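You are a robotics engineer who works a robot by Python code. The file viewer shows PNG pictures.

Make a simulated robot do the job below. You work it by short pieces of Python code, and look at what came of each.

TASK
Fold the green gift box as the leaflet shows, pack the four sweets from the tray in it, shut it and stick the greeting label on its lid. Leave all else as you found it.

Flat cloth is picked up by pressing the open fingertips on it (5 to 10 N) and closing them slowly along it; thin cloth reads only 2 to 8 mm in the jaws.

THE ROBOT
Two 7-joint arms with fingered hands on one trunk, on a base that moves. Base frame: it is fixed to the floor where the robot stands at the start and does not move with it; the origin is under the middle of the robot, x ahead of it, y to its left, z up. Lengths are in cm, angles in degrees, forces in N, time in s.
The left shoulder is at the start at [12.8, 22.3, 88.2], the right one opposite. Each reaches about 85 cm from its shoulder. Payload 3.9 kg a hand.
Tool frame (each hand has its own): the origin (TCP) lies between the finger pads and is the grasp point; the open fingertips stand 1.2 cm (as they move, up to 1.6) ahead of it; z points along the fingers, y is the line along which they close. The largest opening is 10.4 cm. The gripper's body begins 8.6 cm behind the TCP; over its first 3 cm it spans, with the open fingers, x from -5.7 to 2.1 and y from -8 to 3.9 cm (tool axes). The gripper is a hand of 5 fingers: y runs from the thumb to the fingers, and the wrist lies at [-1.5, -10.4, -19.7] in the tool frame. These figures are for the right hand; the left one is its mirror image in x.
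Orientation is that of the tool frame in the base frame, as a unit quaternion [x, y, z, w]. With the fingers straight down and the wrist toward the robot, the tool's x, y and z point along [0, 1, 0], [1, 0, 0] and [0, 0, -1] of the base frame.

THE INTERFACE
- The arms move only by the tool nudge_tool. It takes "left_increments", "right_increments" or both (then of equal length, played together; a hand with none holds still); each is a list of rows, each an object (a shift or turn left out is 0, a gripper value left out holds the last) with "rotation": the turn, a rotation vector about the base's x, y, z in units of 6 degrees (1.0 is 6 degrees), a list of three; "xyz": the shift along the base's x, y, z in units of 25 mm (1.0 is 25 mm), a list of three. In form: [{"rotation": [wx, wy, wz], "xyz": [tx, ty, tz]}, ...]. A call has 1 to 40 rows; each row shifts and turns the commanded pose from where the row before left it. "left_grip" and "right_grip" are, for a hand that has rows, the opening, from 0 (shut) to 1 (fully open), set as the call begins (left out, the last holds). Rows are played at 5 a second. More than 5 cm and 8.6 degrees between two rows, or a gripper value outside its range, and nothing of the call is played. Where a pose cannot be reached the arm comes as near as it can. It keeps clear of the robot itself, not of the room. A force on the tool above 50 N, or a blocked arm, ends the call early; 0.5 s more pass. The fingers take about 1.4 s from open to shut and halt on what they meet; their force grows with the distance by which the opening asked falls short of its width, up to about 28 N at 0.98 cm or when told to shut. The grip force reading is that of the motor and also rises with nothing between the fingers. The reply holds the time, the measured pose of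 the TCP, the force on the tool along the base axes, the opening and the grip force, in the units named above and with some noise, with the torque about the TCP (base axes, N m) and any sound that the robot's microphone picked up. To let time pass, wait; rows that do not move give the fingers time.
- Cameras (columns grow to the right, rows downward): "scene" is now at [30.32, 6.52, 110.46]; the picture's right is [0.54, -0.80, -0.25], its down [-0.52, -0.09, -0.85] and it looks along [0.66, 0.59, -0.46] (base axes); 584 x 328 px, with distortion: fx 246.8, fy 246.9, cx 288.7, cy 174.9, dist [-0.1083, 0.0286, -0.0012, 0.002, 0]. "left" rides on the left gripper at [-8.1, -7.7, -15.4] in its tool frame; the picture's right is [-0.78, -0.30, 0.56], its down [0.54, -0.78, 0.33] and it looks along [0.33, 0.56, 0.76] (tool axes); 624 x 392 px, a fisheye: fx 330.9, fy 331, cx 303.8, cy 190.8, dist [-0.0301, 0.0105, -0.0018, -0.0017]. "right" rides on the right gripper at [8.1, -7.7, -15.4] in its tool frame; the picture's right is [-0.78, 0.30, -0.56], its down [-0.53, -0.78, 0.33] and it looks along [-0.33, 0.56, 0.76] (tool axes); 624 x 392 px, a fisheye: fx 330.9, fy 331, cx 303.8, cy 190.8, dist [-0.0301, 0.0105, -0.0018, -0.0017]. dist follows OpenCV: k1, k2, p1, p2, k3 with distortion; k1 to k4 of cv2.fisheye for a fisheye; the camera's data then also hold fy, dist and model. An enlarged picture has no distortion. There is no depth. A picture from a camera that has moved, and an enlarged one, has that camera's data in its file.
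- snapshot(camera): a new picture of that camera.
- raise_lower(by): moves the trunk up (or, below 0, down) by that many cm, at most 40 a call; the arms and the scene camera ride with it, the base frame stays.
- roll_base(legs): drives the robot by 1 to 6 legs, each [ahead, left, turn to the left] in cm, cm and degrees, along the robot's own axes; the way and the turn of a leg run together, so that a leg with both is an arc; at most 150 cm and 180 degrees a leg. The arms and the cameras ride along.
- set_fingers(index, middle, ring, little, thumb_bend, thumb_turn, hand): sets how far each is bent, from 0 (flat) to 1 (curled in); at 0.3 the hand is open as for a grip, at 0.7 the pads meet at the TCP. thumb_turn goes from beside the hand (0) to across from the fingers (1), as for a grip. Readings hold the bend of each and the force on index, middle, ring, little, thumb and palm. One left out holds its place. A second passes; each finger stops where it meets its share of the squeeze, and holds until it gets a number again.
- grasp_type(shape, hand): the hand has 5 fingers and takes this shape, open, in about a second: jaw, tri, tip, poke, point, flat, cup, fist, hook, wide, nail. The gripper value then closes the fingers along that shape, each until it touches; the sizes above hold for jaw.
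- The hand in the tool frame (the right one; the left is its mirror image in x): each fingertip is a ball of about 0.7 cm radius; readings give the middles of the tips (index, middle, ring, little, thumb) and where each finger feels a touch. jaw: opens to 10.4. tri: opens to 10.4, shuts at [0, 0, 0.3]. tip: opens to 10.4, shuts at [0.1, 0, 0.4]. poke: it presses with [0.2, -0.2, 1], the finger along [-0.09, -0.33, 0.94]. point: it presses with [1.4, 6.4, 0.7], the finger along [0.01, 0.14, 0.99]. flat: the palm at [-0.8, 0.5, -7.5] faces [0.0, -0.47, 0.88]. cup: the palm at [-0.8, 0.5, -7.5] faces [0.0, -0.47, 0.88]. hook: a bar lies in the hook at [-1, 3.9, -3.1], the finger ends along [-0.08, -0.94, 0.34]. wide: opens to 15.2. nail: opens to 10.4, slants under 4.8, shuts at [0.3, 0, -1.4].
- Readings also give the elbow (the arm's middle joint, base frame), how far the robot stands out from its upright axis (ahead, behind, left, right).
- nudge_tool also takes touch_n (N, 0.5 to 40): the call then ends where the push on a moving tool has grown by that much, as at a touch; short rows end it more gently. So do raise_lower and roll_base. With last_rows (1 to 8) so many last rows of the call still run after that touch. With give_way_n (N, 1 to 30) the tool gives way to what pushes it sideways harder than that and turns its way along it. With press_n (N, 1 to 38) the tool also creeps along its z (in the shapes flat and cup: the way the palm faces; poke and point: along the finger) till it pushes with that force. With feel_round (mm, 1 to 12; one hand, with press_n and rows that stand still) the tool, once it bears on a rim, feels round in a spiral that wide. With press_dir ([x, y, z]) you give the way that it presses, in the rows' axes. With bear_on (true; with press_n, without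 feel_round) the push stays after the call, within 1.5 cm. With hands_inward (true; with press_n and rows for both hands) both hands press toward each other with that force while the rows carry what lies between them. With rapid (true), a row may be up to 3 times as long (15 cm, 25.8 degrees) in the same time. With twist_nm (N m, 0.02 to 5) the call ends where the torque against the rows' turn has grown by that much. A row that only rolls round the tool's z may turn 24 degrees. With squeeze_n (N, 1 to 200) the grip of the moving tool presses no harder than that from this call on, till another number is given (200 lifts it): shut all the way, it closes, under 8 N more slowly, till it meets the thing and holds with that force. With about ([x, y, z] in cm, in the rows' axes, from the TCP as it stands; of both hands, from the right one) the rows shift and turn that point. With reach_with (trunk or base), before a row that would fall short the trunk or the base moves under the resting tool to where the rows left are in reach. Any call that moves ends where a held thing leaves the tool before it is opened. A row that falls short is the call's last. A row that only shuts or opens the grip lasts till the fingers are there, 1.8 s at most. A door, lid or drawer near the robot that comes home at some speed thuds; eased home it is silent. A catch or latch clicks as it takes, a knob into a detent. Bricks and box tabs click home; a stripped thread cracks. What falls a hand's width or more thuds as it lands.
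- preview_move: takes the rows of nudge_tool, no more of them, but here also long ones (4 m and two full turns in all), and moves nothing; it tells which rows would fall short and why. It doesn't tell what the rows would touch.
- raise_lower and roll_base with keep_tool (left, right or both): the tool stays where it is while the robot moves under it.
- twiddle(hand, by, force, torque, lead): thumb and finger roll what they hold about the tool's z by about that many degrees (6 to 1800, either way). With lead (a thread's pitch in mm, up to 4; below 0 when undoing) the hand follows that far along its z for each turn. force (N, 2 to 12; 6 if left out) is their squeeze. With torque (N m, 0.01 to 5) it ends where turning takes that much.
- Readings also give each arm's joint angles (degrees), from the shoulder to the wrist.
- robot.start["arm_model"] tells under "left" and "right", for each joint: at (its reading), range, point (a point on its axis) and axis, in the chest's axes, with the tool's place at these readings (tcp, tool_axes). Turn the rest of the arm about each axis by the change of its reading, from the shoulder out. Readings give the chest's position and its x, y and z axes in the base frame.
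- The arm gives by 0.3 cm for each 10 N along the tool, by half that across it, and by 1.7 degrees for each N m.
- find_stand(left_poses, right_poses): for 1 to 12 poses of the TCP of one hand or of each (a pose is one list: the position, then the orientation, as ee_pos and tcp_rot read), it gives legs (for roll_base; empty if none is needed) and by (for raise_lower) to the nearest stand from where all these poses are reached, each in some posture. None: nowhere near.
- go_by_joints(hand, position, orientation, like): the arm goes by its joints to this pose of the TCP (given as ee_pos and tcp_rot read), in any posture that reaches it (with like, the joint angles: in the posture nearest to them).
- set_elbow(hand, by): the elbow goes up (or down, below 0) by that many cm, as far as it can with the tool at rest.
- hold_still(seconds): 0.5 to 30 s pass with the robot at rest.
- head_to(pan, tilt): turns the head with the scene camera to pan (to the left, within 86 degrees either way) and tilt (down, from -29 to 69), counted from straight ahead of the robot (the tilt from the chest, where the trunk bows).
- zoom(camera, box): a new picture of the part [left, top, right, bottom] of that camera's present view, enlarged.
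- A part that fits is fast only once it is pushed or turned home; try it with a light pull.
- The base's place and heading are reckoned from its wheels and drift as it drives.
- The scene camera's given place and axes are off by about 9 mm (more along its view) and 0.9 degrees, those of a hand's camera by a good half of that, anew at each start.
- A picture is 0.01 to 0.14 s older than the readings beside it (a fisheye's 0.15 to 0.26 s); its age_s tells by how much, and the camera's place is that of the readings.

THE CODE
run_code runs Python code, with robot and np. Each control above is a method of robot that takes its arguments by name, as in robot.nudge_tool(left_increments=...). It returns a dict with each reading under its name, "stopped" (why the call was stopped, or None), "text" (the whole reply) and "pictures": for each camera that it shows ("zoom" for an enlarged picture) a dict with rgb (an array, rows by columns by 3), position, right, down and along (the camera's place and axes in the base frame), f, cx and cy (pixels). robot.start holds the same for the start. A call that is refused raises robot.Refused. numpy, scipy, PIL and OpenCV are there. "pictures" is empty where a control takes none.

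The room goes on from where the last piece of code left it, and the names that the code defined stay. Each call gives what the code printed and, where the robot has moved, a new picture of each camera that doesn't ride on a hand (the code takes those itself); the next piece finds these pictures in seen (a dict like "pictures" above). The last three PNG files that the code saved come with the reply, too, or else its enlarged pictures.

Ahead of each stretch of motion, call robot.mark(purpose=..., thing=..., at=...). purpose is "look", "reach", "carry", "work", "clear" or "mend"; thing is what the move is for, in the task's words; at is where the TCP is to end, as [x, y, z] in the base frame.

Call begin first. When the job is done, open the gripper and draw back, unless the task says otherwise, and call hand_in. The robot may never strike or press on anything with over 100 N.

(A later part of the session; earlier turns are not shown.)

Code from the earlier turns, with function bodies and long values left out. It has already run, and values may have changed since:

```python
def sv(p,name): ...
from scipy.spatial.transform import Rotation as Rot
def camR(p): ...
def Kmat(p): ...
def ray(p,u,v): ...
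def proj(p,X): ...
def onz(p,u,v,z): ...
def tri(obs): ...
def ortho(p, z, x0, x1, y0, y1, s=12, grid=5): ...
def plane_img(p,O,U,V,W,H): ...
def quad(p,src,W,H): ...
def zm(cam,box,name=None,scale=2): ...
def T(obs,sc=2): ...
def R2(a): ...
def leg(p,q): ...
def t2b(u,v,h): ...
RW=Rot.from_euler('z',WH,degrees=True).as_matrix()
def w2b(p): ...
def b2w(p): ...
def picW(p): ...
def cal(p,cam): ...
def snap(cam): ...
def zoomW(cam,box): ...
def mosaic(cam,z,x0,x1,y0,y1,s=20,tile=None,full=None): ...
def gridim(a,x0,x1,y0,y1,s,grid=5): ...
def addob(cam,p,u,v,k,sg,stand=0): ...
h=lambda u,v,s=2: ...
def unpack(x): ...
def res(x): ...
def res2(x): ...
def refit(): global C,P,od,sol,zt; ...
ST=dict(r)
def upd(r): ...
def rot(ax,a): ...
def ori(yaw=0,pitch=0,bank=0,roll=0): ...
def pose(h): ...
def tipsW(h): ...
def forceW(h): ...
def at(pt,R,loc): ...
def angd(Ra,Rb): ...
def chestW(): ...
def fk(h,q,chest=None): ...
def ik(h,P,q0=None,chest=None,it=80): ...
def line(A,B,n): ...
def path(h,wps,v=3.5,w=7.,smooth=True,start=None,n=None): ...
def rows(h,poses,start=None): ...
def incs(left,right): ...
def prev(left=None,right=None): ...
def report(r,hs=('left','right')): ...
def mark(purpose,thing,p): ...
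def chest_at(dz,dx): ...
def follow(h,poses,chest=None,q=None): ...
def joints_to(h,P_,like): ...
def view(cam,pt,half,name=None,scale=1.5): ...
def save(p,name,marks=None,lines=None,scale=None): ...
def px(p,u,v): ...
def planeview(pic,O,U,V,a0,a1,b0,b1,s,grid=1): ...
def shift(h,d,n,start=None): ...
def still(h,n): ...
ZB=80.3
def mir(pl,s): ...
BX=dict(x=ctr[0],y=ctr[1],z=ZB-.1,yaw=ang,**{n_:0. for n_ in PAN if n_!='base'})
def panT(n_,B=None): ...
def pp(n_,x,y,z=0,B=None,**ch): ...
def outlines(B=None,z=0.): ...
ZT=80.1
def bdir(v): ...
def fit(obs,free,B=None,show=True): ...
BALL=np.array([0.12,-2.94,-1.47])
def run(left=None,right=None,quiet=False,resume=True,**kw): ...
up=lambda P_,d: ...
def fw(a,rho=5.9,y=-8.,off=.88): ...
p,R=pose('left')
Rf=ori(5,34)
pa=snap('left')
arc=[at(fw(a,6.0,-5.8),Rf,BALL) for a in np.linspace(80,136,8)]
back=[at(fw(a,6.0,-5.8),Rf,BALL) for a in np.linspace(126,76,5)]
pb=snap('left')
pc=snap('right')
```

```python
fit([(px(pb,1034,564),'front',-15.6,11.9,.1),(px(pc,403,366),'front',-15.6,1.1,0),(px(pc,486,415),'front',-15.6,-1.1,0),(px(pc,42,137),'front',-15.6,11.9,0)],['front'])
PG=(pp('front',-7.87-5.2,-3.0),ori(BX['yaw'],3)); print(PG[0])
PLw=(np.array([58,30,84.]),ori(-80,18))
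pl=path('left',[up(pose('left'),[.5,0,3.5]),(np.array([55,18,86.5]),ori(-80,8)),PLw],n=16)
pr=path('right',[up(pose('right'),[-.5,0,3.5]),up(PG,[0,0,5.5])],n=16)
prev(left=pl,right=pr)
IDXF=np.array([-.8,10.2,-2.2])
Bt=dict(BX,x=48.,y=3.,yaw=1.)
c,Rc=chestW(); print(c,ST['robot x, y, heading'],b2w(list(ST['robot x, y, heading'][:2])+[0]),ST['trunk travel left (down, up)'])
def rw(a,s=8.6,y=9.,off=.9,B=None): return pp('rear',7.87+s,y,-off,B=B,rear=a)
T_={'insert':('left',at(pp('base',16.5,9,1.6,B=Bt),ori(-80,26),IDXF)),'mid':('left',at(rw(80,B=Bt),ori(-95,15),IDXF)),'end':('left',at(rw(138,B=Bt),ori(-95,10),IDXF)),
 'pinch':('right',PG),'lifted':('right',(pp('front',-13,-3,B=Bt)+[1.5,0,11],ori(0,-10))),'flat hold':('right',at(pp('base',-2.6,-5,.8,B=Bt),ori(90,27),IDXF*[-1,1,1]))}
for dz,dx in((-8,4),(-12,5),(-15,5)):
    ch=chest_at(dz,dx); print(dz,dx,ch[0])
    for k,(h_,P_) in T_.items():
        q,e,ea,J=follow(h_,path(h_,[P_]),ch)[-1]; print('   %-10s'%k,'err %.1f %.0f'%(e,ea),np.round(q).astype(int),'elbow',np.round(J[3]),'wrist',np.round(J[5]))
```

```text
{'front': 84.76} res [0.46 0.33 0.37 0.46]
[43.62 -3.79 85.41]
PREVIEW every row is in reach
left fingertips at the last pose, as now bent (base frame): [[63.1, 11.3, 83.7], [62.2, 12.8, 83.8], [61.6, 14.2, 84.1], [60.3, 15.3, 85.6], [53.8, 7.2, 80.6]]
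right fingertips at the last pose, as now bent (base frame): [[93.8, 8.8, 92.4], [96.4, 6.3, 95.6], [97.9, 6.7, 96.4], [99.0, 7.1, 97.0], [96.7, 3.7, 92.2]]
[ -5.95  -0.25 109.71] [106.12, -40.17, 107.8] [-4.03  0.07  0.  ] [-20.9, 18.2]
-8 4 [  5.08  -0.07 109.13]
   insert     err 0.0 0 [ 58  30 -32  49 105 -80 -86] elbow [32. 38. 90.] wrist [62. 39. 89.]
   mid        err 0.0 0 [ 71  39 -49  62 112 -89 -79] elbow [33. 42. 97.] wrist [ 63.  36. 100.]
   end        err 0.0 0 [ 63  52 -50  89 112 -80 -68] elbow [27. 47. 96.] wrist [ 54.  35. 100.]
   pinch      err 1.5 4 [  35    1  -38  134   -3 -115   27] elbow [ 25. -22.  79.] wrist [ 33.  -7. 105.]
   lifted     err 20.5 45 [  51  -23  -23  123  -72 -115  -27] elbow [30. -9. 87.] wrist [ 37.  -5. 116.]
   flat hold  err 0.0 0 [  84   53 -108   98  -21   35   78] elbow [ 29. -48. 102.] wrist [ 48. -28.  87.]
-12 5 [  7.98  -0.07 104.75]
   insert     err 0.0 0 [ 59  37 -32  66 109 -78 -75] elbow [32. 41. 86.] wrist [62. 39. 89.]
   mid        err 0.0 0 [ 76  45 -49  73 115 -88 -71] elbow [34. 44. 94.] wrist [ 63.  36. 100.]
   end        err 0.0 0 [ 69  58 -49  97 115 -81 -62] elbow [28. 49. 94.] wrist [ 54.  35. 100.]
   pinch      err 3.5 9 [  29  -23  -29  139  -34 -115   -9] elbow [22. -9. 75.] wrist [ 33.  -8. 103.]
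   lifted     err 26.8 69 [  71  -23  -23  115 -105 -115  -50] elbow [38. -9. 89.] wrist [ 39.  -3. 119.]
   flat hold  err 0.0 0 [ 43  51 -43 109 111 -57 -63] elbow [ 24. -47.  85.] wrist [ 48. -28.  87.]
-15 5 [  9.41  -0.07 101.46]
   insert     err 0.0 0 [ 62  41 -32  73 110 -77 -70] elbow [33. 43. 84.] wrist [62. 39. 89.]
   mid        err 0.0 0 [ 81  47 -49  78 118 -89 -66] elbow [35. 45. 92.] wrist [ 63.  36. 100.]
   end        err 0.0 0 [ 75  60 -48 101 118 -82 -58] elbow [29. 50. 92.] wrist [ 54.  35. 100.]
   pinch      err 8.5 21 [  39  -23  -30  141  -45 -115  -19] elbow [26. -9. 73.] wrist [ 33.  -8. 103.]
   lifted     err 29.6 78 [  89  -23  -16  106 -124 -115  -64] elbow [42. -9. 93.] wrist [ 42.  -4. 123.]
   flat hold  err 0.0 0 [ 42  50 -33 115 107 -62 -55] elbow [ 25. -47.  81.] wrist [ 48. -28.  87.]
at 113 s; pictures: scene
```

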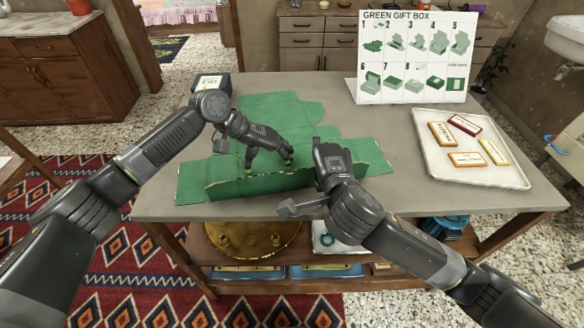

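```python
BX['front']=86.
THW=np.array([0.2,-8.29,-1.37]); IXW=np.array([-0.65,8.13,-1.36])
def Lp(B,h,xoff=0.,pitch=6,lean=10):
    # left hand, thumb and index just inside the front wall's foot
    R=rot('z',B['yaw'])@rot('y',lean)@ori(-92.5,pitch)
    return at(pp('base',-6.95+xoff,6.8,h,B=B),R,THW)
PRw=(np.array([54,-36,85.]),ori(75,12))
pr=path('right',[up(pose('right'),[-1,-.5,4]),(np.array([45,-24,91.]),ori(35,20)),PRw],n=20)
A_=Lp(dict(BX,yaw=4),1.7,2.6)
pl=path('left',[up(pose('left'),[0,0,1.2])],n=7)+path('left',[A_],start=up(pose('left'),[0,0,1.2]),n=13)
print(A_[0],A_[0]+A_[1]@IXW,A_[0]+A_[1]@THW, pp('base',-7.87,-9.7), pp('base',-7.87,6.8))
rr=prev(left=pl,right=pr)
Bt=dict(BX,x=40.1,y=0.3,yaw=.5)
o=follow('left',path('left',[A_,Lp(Bt,1.7)]))[-1]; print(np.round(o[0]),o[1],o[3][3])
IDXF=np.array([.8,10.2,-2.2])
for k,P_ in dict(insert=at(pp('base',16.5,-9,1.3,B=Bt),ori(80,15),IDXF),mid=at(rw(80,y=-9,B=Bt),ori(95,10),IDXF),end=at(rw(138,y=-9,B=Bt),ori(95,10),IDXF)).items():
    q,e,ea,J=follow('right',path('right',[PRw,P_]))[-1]; print('   %-10s'%k,'err %.1f %.0f'%(e,ea),np.round(q).astype(int),'elbow',np.round(J[3]),'wrist',np.round(J[5]))
```

```text
[46.44 -1.22 81.51] [46.4  -9.15 83.85] [46.5   7.18 81.9 ] [ 45.28 -10.34  80.2 ] [42.34  5.99 80.2 ]
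PREVIEW every row is in reach
left fingertips at the last pose, as now bent (base frame): [[96.7, 9.2, 80.3], [96.0, 10.8, 80.1], [95.7, 12.3, 80.1], [94.7, 14.0, 81.3], [86.5, 6.2, 79.1]]
right fingertips at the last pose, as now bent (base frame): [[120.2, 25.8, 87.0], [124.1, 27.1, 89.5], [124.5, 28.7, 90.2], [124.6, 29.8, 90.8], [126.0, 26.2, 85.8]]
[ 63.  31. -65. 104.  92. -67. -27.] 3.2755154325802715e-14 [22.94 37.06 93.89]
   insert     err 0.0 0 [ 64  25 -41  44  97 -77 -79] elbow [ 25. -35.  94.] wrist [ 55. -33.  93.]
   mid        err 0.0 0 [ 74  31 -54  54 106 -88 -77] elbow [ 25. -38.  99.] wrist [ 55. -32. 102.]
   end        err 0.0 0 [ 62  44 -52  82 108 -80 -67] elbow [ 19. -44.  96.] wrist [ 47. -32. 100.]
at 113 s; pictures: scene
```

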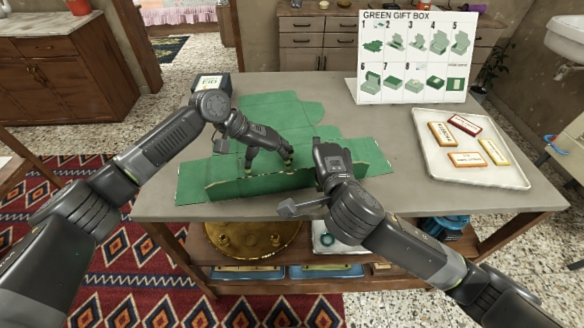

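```python
mark('reach','green gift box: inside of the front wall',A_[0])
r=run(left=pl,right=pr,left_grip=1.0)
assert not r['stopped']
r=upd(robot.grasp_type(shape='flat',hand='right')); print(ST['right_fingertips'])
B1=Lp(dict(BX,x=46,y=0.3,yaw=1.5),1.6); B2=Lp(dict(Bt,yaw=-.5),1.6)
mark('carry','green gift box: pull the base over the table edge',B2[0])
r=run(left=path('left',[B1,B2],v=1.1),touch_n=8)
BX.update(x=40.1,y=.3,yaw=.5)
pc=view('scene',[BX['x']+8,BX['y']-4,ZB],38,scale=2.7); save(pc,'c.png',tipsW('right'),lines=outlines())
pa=snap('left'); save(pa,'a.png',lines=outlines(),scale=2)
pb=snap('right'); save(pb,'b.png',tipsW('right'),lines=outlines(),scale=2)
```

```text
t 117.9 stopped: None
  >> left_touch: [-, -, -, -, [0.13, -8.51, -0.82]]
  >> left joints allow a turn about the tool's z of: [60.0, -210.0]
  >> right joints allow a turn about the tool's z of: [230.0, -20.0]
  >> stops so far: 1, the hardest at 54 N
  left p [46.2  -0.84 80.23] z [-0.18 -0.1  -0.98] y [ 0.04 -0.99  0.09] F [0.46 1.43 3.1 ] w 15.18 ff [0.0, 0.0, 0.0, 0.0, 2.5, 0.1]
  right p [ 54.1  -36.27  84.68] z [ 0.06  0.2  -0.98] y [0.25 0.95 0.21] F [-0.29  0.09  1.  ] w 4.4 ff [0.0, 0.1, 0.1, 0.1, 0.0, 0.0]
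[[1.02, 9.21, -2.06], [-1.09, 9.86, -1.28], [-3.35, 9.3, -1.85], [-5.64, 6.67, -2.75], [4.78, 5.14, -4.44]]
t 125.0 stopped: None
  >> left_touch: [[-1.25, 8.18, -1.36], -, -, -, -]
  >> left joints allow a turn about the tool's z of: [160.0, -170.0]
  >> stops so far: 1, the hardest at 54 N
  left p [32.6  -1.39 81.05] z [-0.18 -0.11 -0.98] y [-0.03 -0.99  0.12] F [-0.15 -0.48  0.7 ] w 15.18 ff [0.3, 0.0, 0.0, 0.1, 0.3, 0.0]
at 125 s; pictures: scene, c.png, a.png, b.png
```

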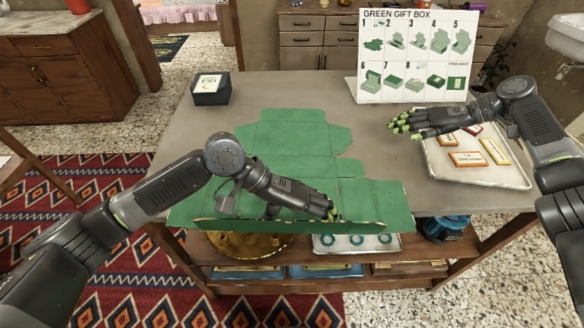

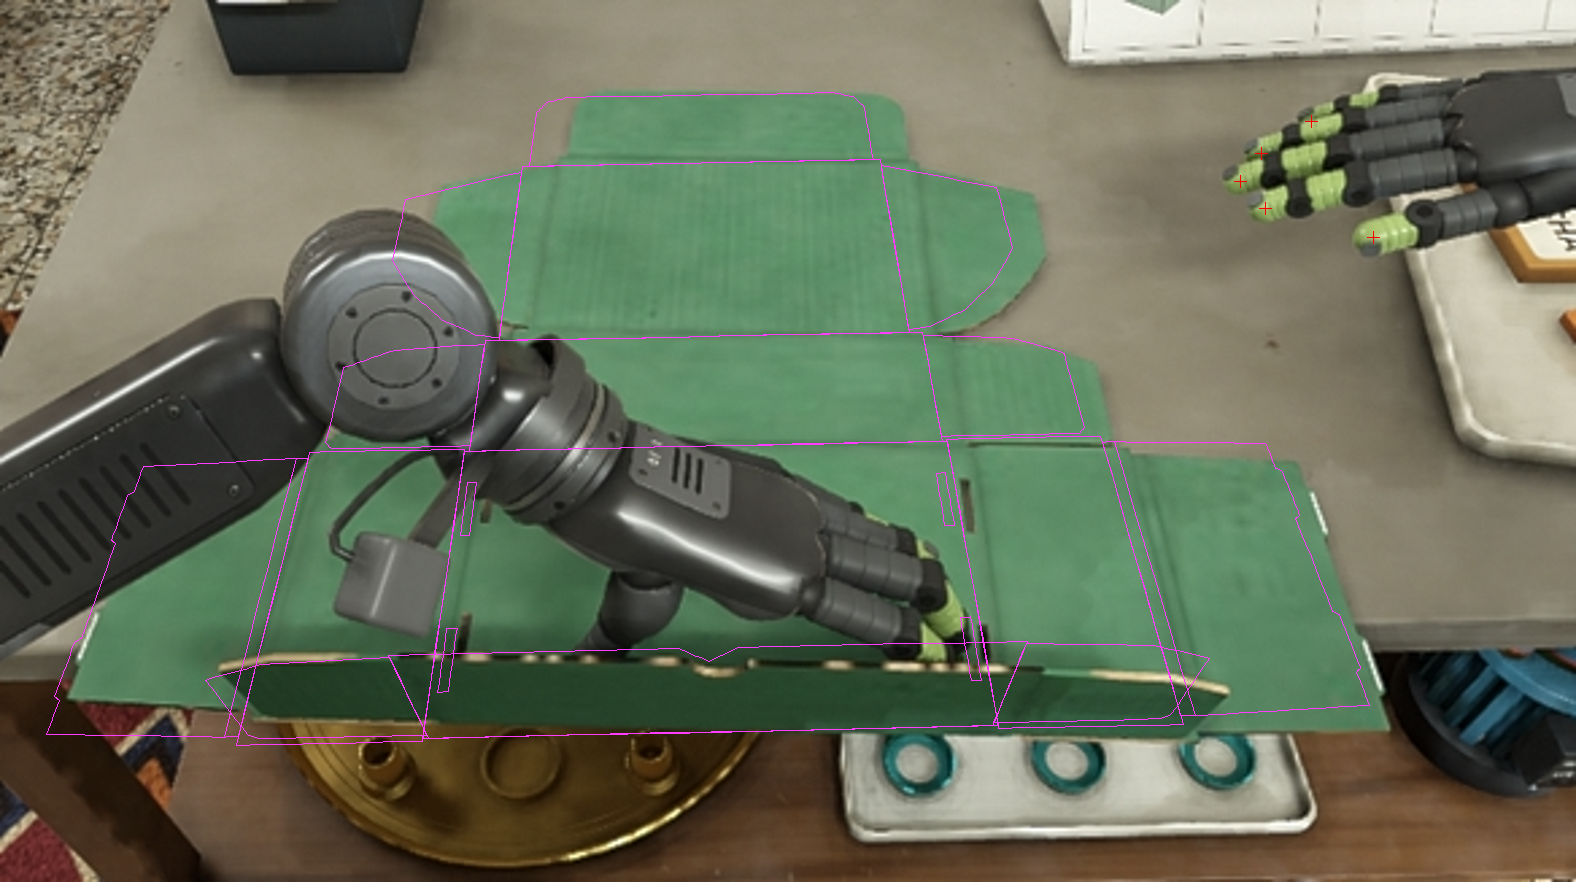

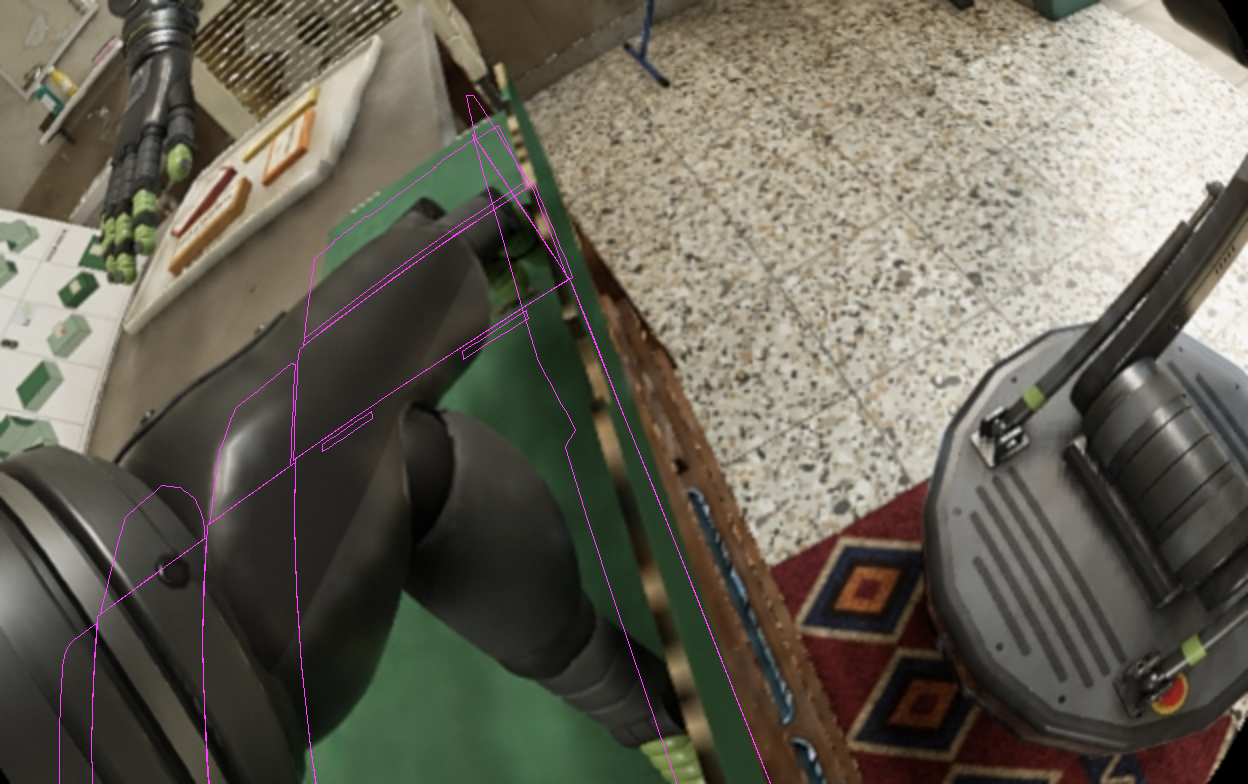

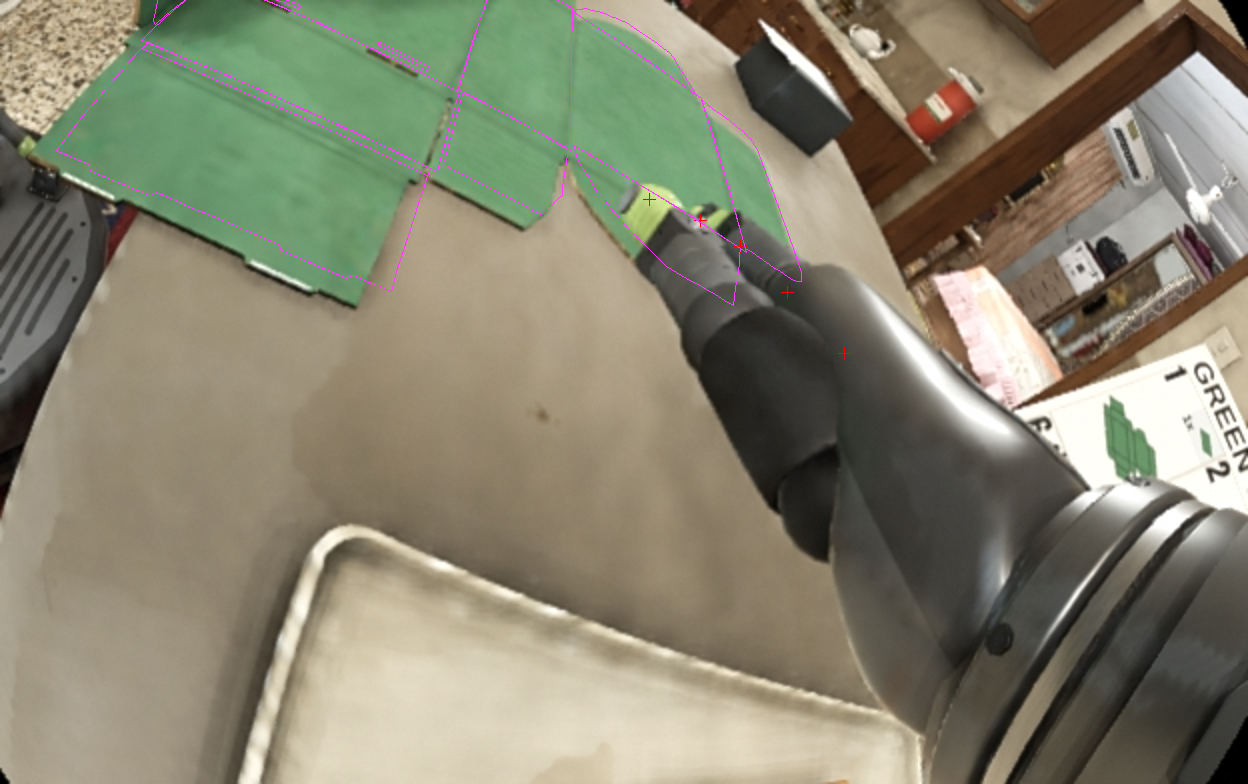

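```python
fit([(px(pc,967,505),'base',4.15,-11.52,.1),(px(pc,1297,461),'inR',7.3,-28.1,.1),(px(pc,1388,727),'inR',-7.3,-28.1,.1),(px(pc,68,696),'inL',-7.3,28.1,.1),(px(pc,917,163),'lid',30.9,-11.15,.1),(px(pc,561,157),'lid',30.9,11.15,.1),(px(pc,752,662),'front',-15.6,-1.1,0),(px(pc,1042,671),'front',-15.6,-11.9,0)],['x','y','yaw','front'])
def cmdpose(h):
    p,R=pose(h); F=forceW(h)
    if np.linalg.norm(F)>3.5: p=p-F*np.array([.04,.04,.05])
    return p,R
def rows(h,poses,start=None):
    a=start or (cmdpose(h) if USECMD else pose(h)); out=[]
    for b in poses:
        out.append({'xyz':[float(x) for x in RW@(b[0]-a[0])/2.5],'rotation':[float(x) for x in RW@np.degrees(Rot.from_matrix(b[1]@a[1].T).as_rotvec())/6]}); a=b
    return out
USECMD=False
print(tipsW('left'))
p,R=pose('left'); t=tipsW('left')[4]
R2_=R@rot('x',-3)
goal=at([t[0]+.35,t[1],79.75],R2_,THW)
print(goal[0]+goal[1]@np.array(ST['left_fingertips'][2]))
mark('work','green gift box: tip the blank on the table edge',goal[0])
r=run(left=line((p,R),goal,7)+[goal]*2)
pc=view('scene',[BX['x']+10,BX['y']-4,ZB+2],38,scale=2.7); pb=snap('right')
B_=dict(BX); save(pc,'c.png',lines=outlines()); save(pb,'b.png',lines=outlines(),scale=2)
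```

```text
{'x': 40.33, 'y': -0.5, 'yaw': -2.36, 'front': 80.05} res [0.04 0.06 0.11 0.13 0.15 0.02 0.17 0.05]
[[32.   -9.39 83.6 ]
 [33.71 -9.55 83.09]
 [35.35 -9.54 83.18]
 [37.53 -8.93 84.69]
 [33.16  7.15 81.62]]
[35.71 -9.23 82.39]
t 127.1 stopped: None
  >> left_mean force: [0.62, -0.75, 3.37]
  >> left_touch: [-, -, -, -, [0.08, -8.49, -1.02]]
  >> right_mean force: [0.01, 0.33, -0.36]
  >> left joints allow a turn about the tool's z of: [160.0, -170.0]
  >> stops so far: 1, the hardest at 54 N
  left p [32.76 -1.19 80.14] z [-0.18 -0.16 -0.97] y [-0.02 -0.99  0.17] F [-0.98 -0.42  3.3 ] w 15.18 ff [0.0, 0.0, 0.0, 0.0, 3.5, 0.1]
at 127 s; pictures: scene, c.png, b.png
```

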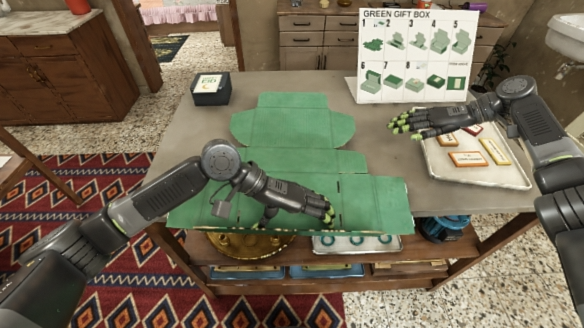

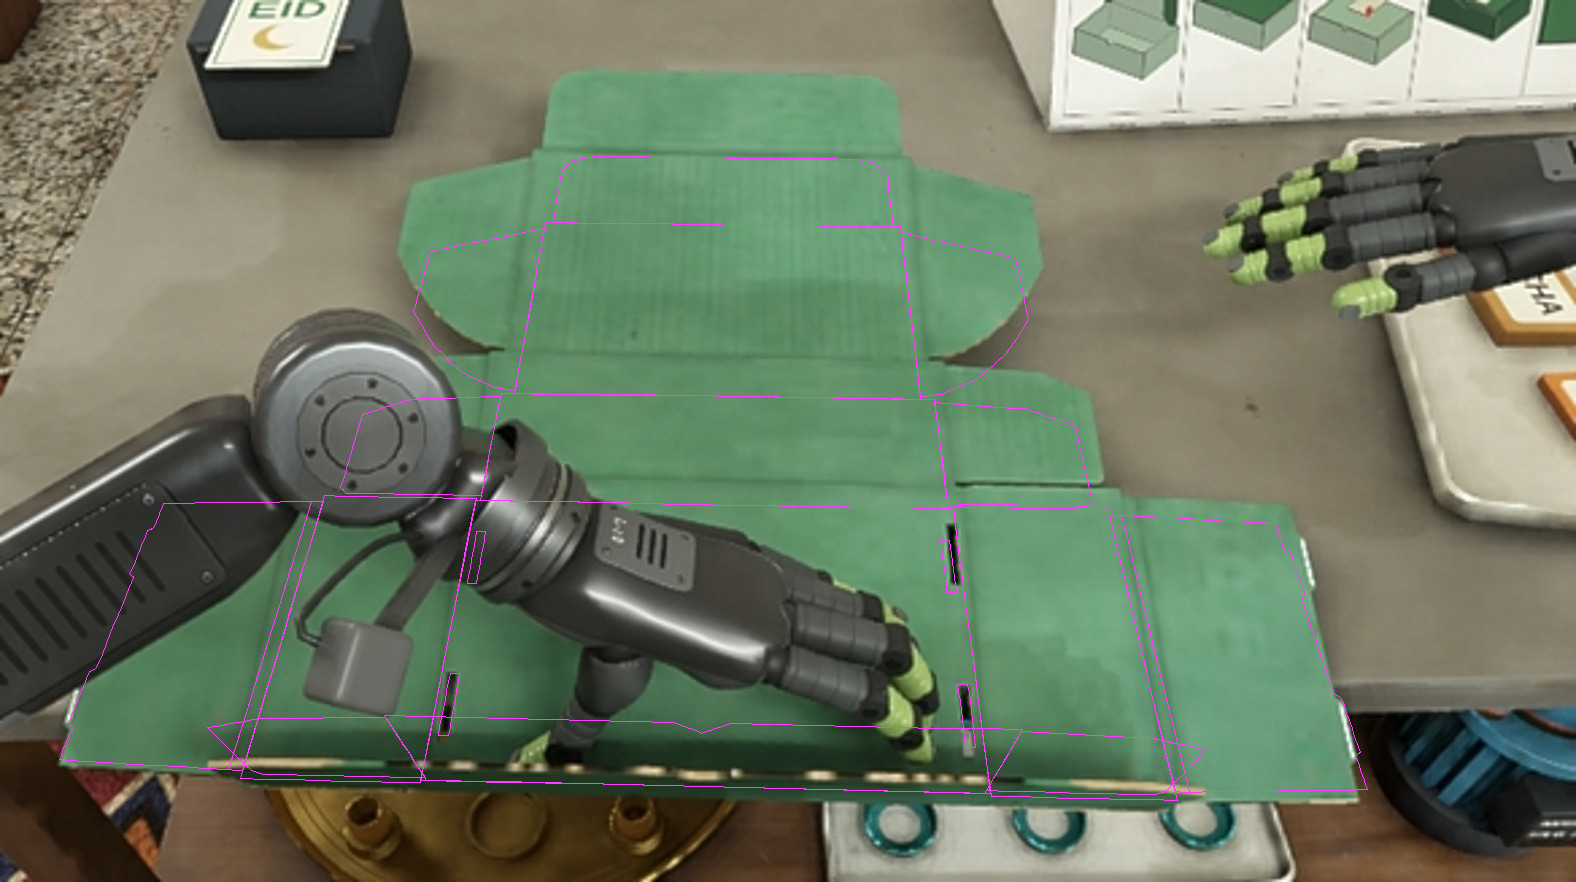

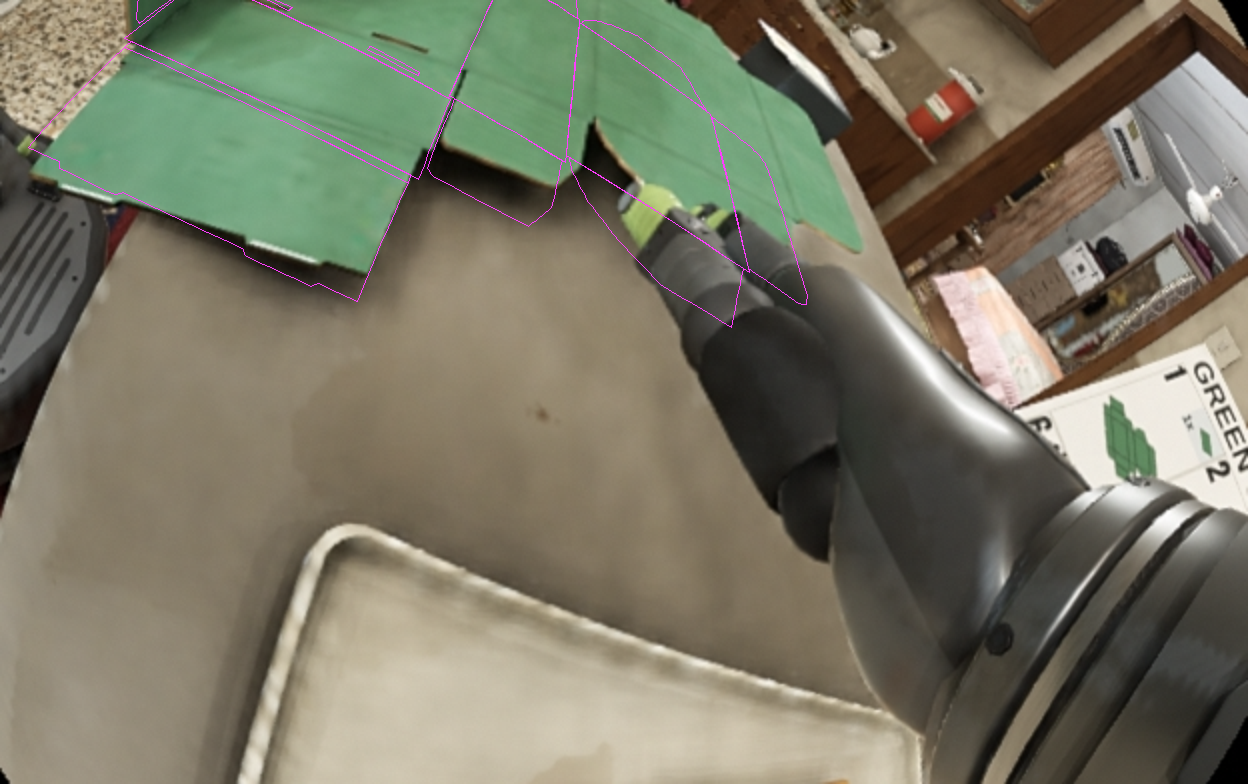

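```python
BX['tip']=-10.
o=[(px(pc,954,553),'base',4.15,-11.52,.1),(px(pc,966,720),'base',-4.15,-11.52,.1),(px(pc,448,705),'base',-4.15,11.52,.1),(px(pc,1289,507),'inR',7.3,-28.1,.1),(px(pc,1358,799),'inR',-7.3,-28.1,.1),(px(pc,60,763),'inL',-7.3,28.1,.1),(px(pc,911,157),'lid',30.9,-11.15,.1),(px(pc,533,150),'lid',30.9,11.15,.1),
(px(pc,930,359),'lid',15.75,-11.15,.1),(px(pb,595,119),'lid',15.75,-11.15,.1),(px(pb,400,42),'base',4.15,-11.52,.1),(px(pb,368,270),'inR',7.3,-28.1,.1),(px(pb,29,172),'inR',-7.3,-28.1,.1),(px(pb,796,220),'lid',30.9,-11.15,.1),(px(pc,737,773),'front',-15.6,-1.1,0)]
fit(o,['x','y','z','yaw','tip','rear','lid','front','sideR'])
for a in(('rear',13.4,-11),('rear',15.6,-11),('lid',23,-11),('lid',30.9,-11),('dustR',25,-18),('reR',13,-19)): print(a,pp(*a))
```

```text
{'x': 40.18, 'y': -0.51, 'z': 80.85, 'yaw': -2.33, 'tip': -10.06, 'rear': -2.97, 'lid': 1.81, 'front': 79.26, 'sideR': -1.79} res [0.06 0.09 0.12 0.11 0.05 0.24 0.03 0.24 0.14 0.1  0.16 0.13 0.15 0.44 0.24]
('rear', 13.4, -11) [ 53.03 -12.1   82.92]
('rear', 15.6, -11) [ 55.22 -12.19  83.19]
('lid', 23, -11) [ 62.57 -12.49  84.34]
('lid', 30.9, -11) [ 70.41 -12.81  85.57]
('dustR', 25, -18) [ 64.27 -19.6   84.65]
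('reR', 13, -19) [ 52.3  -20.12  82.87]
at 127 s; pictures: none, as the robot has not moved
```

```python
THF=np.array([4.78,5.14,-4.44])
W0=at([54.0,-25.5,ZT+4.6],ori(75,16),THF); W1=at([54.3,-18,ZT+2.8],ori(77,22),THF); W2=at([54.4,-10.3,ZT+2.0],ori(78,25),THF)
pr=path('right',[W0,W1,W2],v=2,w=4)
o=follow('right',pr); print([ (int(x[0][3]),round(x[1],1)) for x in o],o[-1][3][3],o[-1][3][5])
for W_ in(W0,W1,W2): print((W_[0]+np.array(ST['right_fingertips'])@W_[1].T).round(1).tolist(), W_[0]+W_[1]@[8.1,-7.7,-15.4])
prev(right=pr)
r=run(left=shift('left',[0,0,-.62],4)+[up(pose('left'),[0,0,-.62])])
BX.update(tip=-19.,z=81.3,x=40.0)
pc=view('scene',[BX['x']+10,BX['y']-4,ZB+2],38,scale=2.7); pb=snap('right')
save(pc,'c.png',lines=outlines()); save(pb,'b.png',lines=outlines(),scale=2)
```

```text
[(36, 0.0), (32, 0.0), (28, 0.0), (23, 0.0), (20, 0.0), (19, 0.0), (19, 0.0), (21, 0.0), (22, 0.0), (24, 0.0), (26, 0.0), (27, 0.0), (28, 0.0), (29, 0.0), (30, 0.0), (30, 0.0)] [ 26.25 -30.5   93.34] [ 56.27 -31.74  89.37]
[[58.8, -21.8, 83.9], [61.2, -21.3, 83.8], [63.1, -22.8, 84.0], [64.6, -25.6, 84.6], [54.8, -25.2, 85.1]] [ 46.82 -39.48  91.7 ]
[[58.9, -14.1, 82.6], [61.3, -13.5, 82.6], [63.3, -15.0, 82.7], [64.9, -17.8, 83.1], [55.1, -17.7, 83.4]] [ 47.46 -32.85  88.25]
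[[59.0, -6.3, 82.1], [61.4, -5.6, 82.1], [63.4, -7.1, 82.1], [65.0, -9.9, 82.4], [55.2, -10.0, 82.6]] [ 47.77 -25.52  86.61]
PREVIEW every row is in reach
right fingertips at the last pose, as now bent (base frame): [[92.8, 21.5, 82.3], [91.5, 23.7, 82.3], [92.3, 26.0, 82.4], [94.4, 28.4, 82.6], [97.6, 19.1, 82.8]]
t 128.3 stopped: None
  >> left_touch: [-, -, -, -, [0.31, -8.47, -0.95]]
  >> left joints allow a turn about the tool's z of: [160.0, -170.0]
  >> stops so far: 1, the hardest at 54 N
  left p [32.99 -1.14 79.5 ] z [-0.18 -0.16 -0.97] y [-0.02 -0.99  0.17] F [-0.88 -0.14  3.7 ] w 15.15 ff [0.1, 0.0, 0.1, 0.0, 3.5, 0.0]
at 128 s; pictures: scene, c.png, b.png
```

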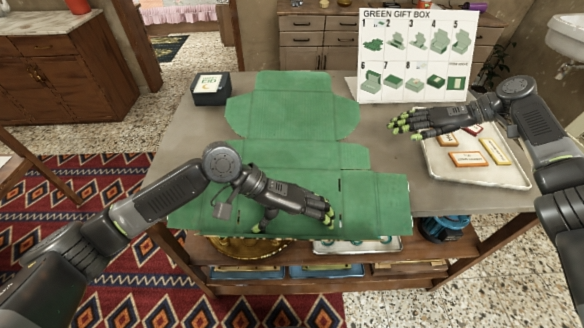

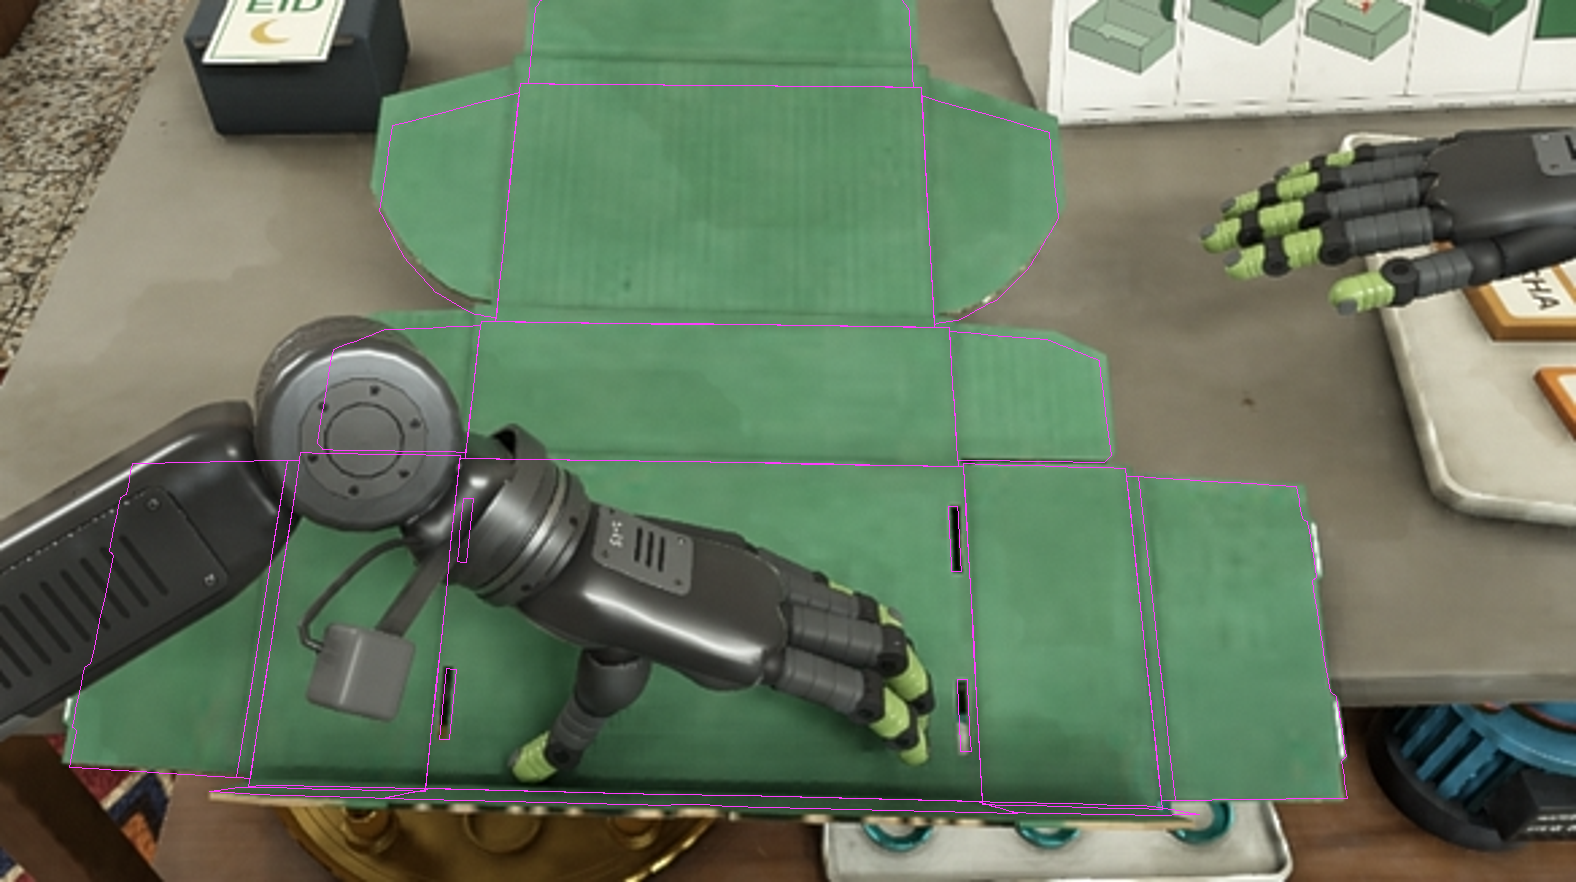

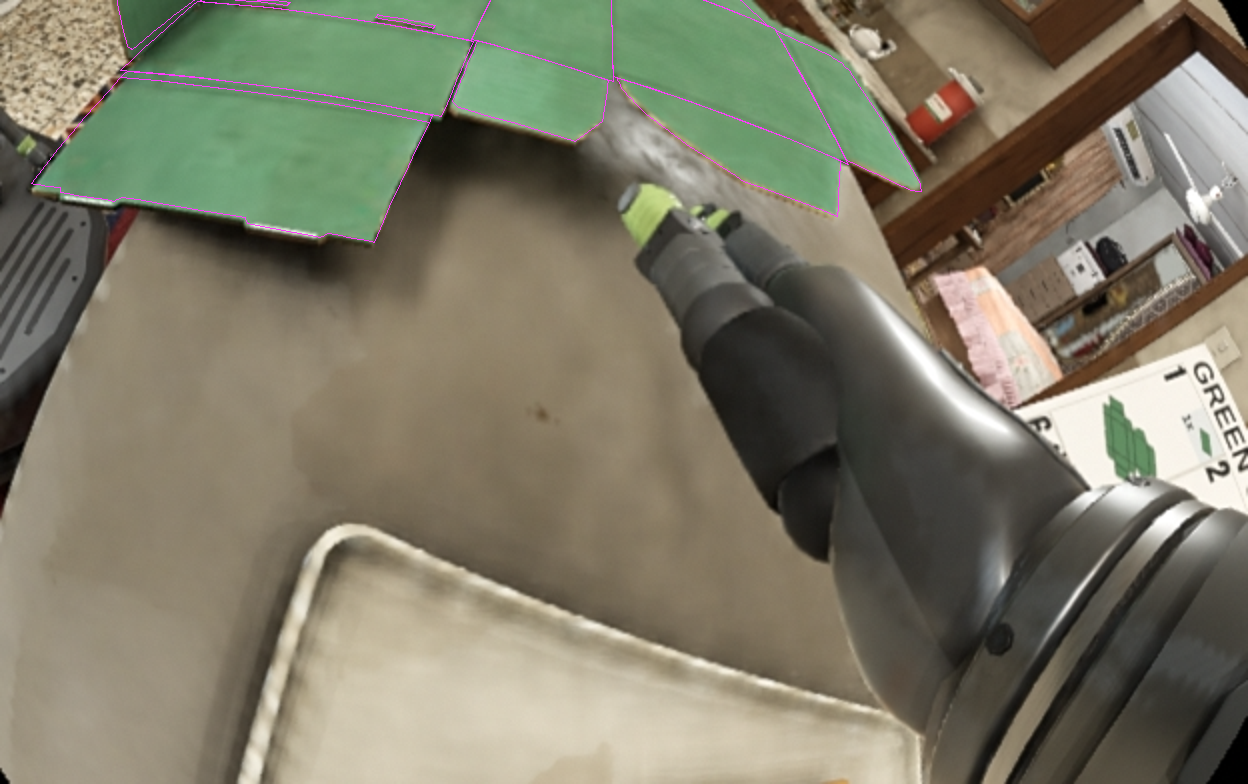

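```python
print(ST['right_fingertips']); THF=np.array(ST['right_fingertips'][4])
W0=at([52.2,-25.5,ZT+5.4],ori(64,16),THF); W1=at([53.6,-18,ZT+3.0],ori(66,22),THF); W2=at([54.6,-10.3,ZT+2.2],ori(68,25),THF)
pr=path('right',[W0,W1,W2],v=1.8,w=3.5)
o=follow('right',pr); print([ (int(x[0][3]),round(x[1],1)) for x in o],o[-1][3][3],o[-1][3][5])
for W_ in(W0,W1,W2): print((W_[0]+np.array(ST['right_fingertips'])@W_[1].T).round(1).tolist(), W_[0]+W_[1]@[8.1,-7.7,-15.4])
print(pp('inR',7.3,-28.1),pp('inR',7.5,-21),pp('reR',12,-19))
```

```text
[[1.14, 9.57, -2.38], [-1.06, 10.6, -1.91], [-3.31, 9.68, -2.37], [-5.48, 7.62, -3.6], [4.05, 5.74, -4.71]]
[(43, 0.0), (47, 0.0), (50, 0.0), (54, 0.0), (57, 0.0), (59, 0.0), (59, 0.0), (58, 0.0), (57, 0.0), (56, 0.0), (56, 0.0), (56, 0.0), (55, 0.0), (55, 0.0), (55, 0.0), (54, 0.0)] [ 21.67 -34.24  88.69] [ 51.88 -31.86  89.07]
[[56.7, -22.9, 84.3], [59.2, -22.8, 84.1], [60.8, -24.7, 84.3], [61.7, -27.8, 85.0], [52.2, -25.5, 85.5]] [ 41.6  -37.98  92.07]
[[58.1, -15.1, 82.4], [60.5, -15.0, 82.3], [62.2, -16.9, 82.4], [63.2, -19.9, 82.8], [53.6, -18.0, 83.1]] [ 43.2  -31.4   87.98]
[[59.0, -7.3, 81.8], [61.4, -7.0, 81.8], [63.1, -8.8, 81.8], [64.3, -11.9, 82.1], [54.6, -10.3, 82.3]] [ 44.59 -24.27  86.31]
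[ 45.95 -29.02  83.22] [ 46.36 -21.9   83.49] [ 50.69 -20.06  85.02]
at 128 s; pictures: none, as the robot has not moved
```

```python
mark('reach','green gift box: under the rear wall',W2[0])
r=run(right=pr+[W2])
assert not r['stopped']
print(tipsW('right'),b2w(ST['right_elbow']))
pb=snap('right'); save(pb,'b.png',lines=outlines(),scale=2)
p,R=pose('left')
PLf=(np.array([39.6,13.5,85.5]),ori(-91,14))
pl=path('left',[(p+[.3,0,2.2],R),(np.array([37.5,3.5,86.]),ori(-92,10)),PLf],v=1.6,w=4)
mark('reach','green gift box: hold the base down',[39.6,13.5,77])
r=run(left=pl)
pc=view('scene',[BX['x']+10,BX['y']-0,ZB+2],38,scale=2.7); pa=snap('right')
BX.update(tip=-12.,z=80.9,x=40.15)
save(pc,'c.png',lines=outlines()); save(pa,'a.png',lines=outlines(),scale=2)
```

```text
t 132.5 stopped: None
  >> left_touch: [-, -, -, -, [0.37, -8.49, -1.02]]
  >> right joints allow a turn about the tool's z of: [30.0, -40.0]
  >> stops so far: 1, the hardest at 54 N
  right p [ 57.11 -14.49  75.83] z [ 0.15  0.39 -0.91] y [0.34 0.84 0.42] F [ 0.06  0.19 -0.4 ] w 0.0 ff [0.0, 0.0, 0.0, 0.0, 0.0, 0.0]
[[ 58.94  -6.93  81.99]
 [ 61.4   -6.7   81.99]
 [ 63.11  -8.49  82.02]
 [ 64.23 -11.52  82.28]
 [ 54.58  -9.97  82.51]] [ 23.55 -36.51  90.84]
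t 136.0 stopped: None
  >> left joints allow a turn about the tool's z of: [140.0, -190.0]
  >> stops so far: 1, the hardest at 54 N
  left p [39.52 13.77 85.34] z [-0.   -0.25 -0.97] y [-0.02 -0.97  0.25] F [-0.5  -0.26  0.2 ] w 15.16 ff [0.0, 0.1, 0.1, 0.0, 0.1, 0.1]
at 136 s; pictures: scene, b.png, c.png, a.png
```

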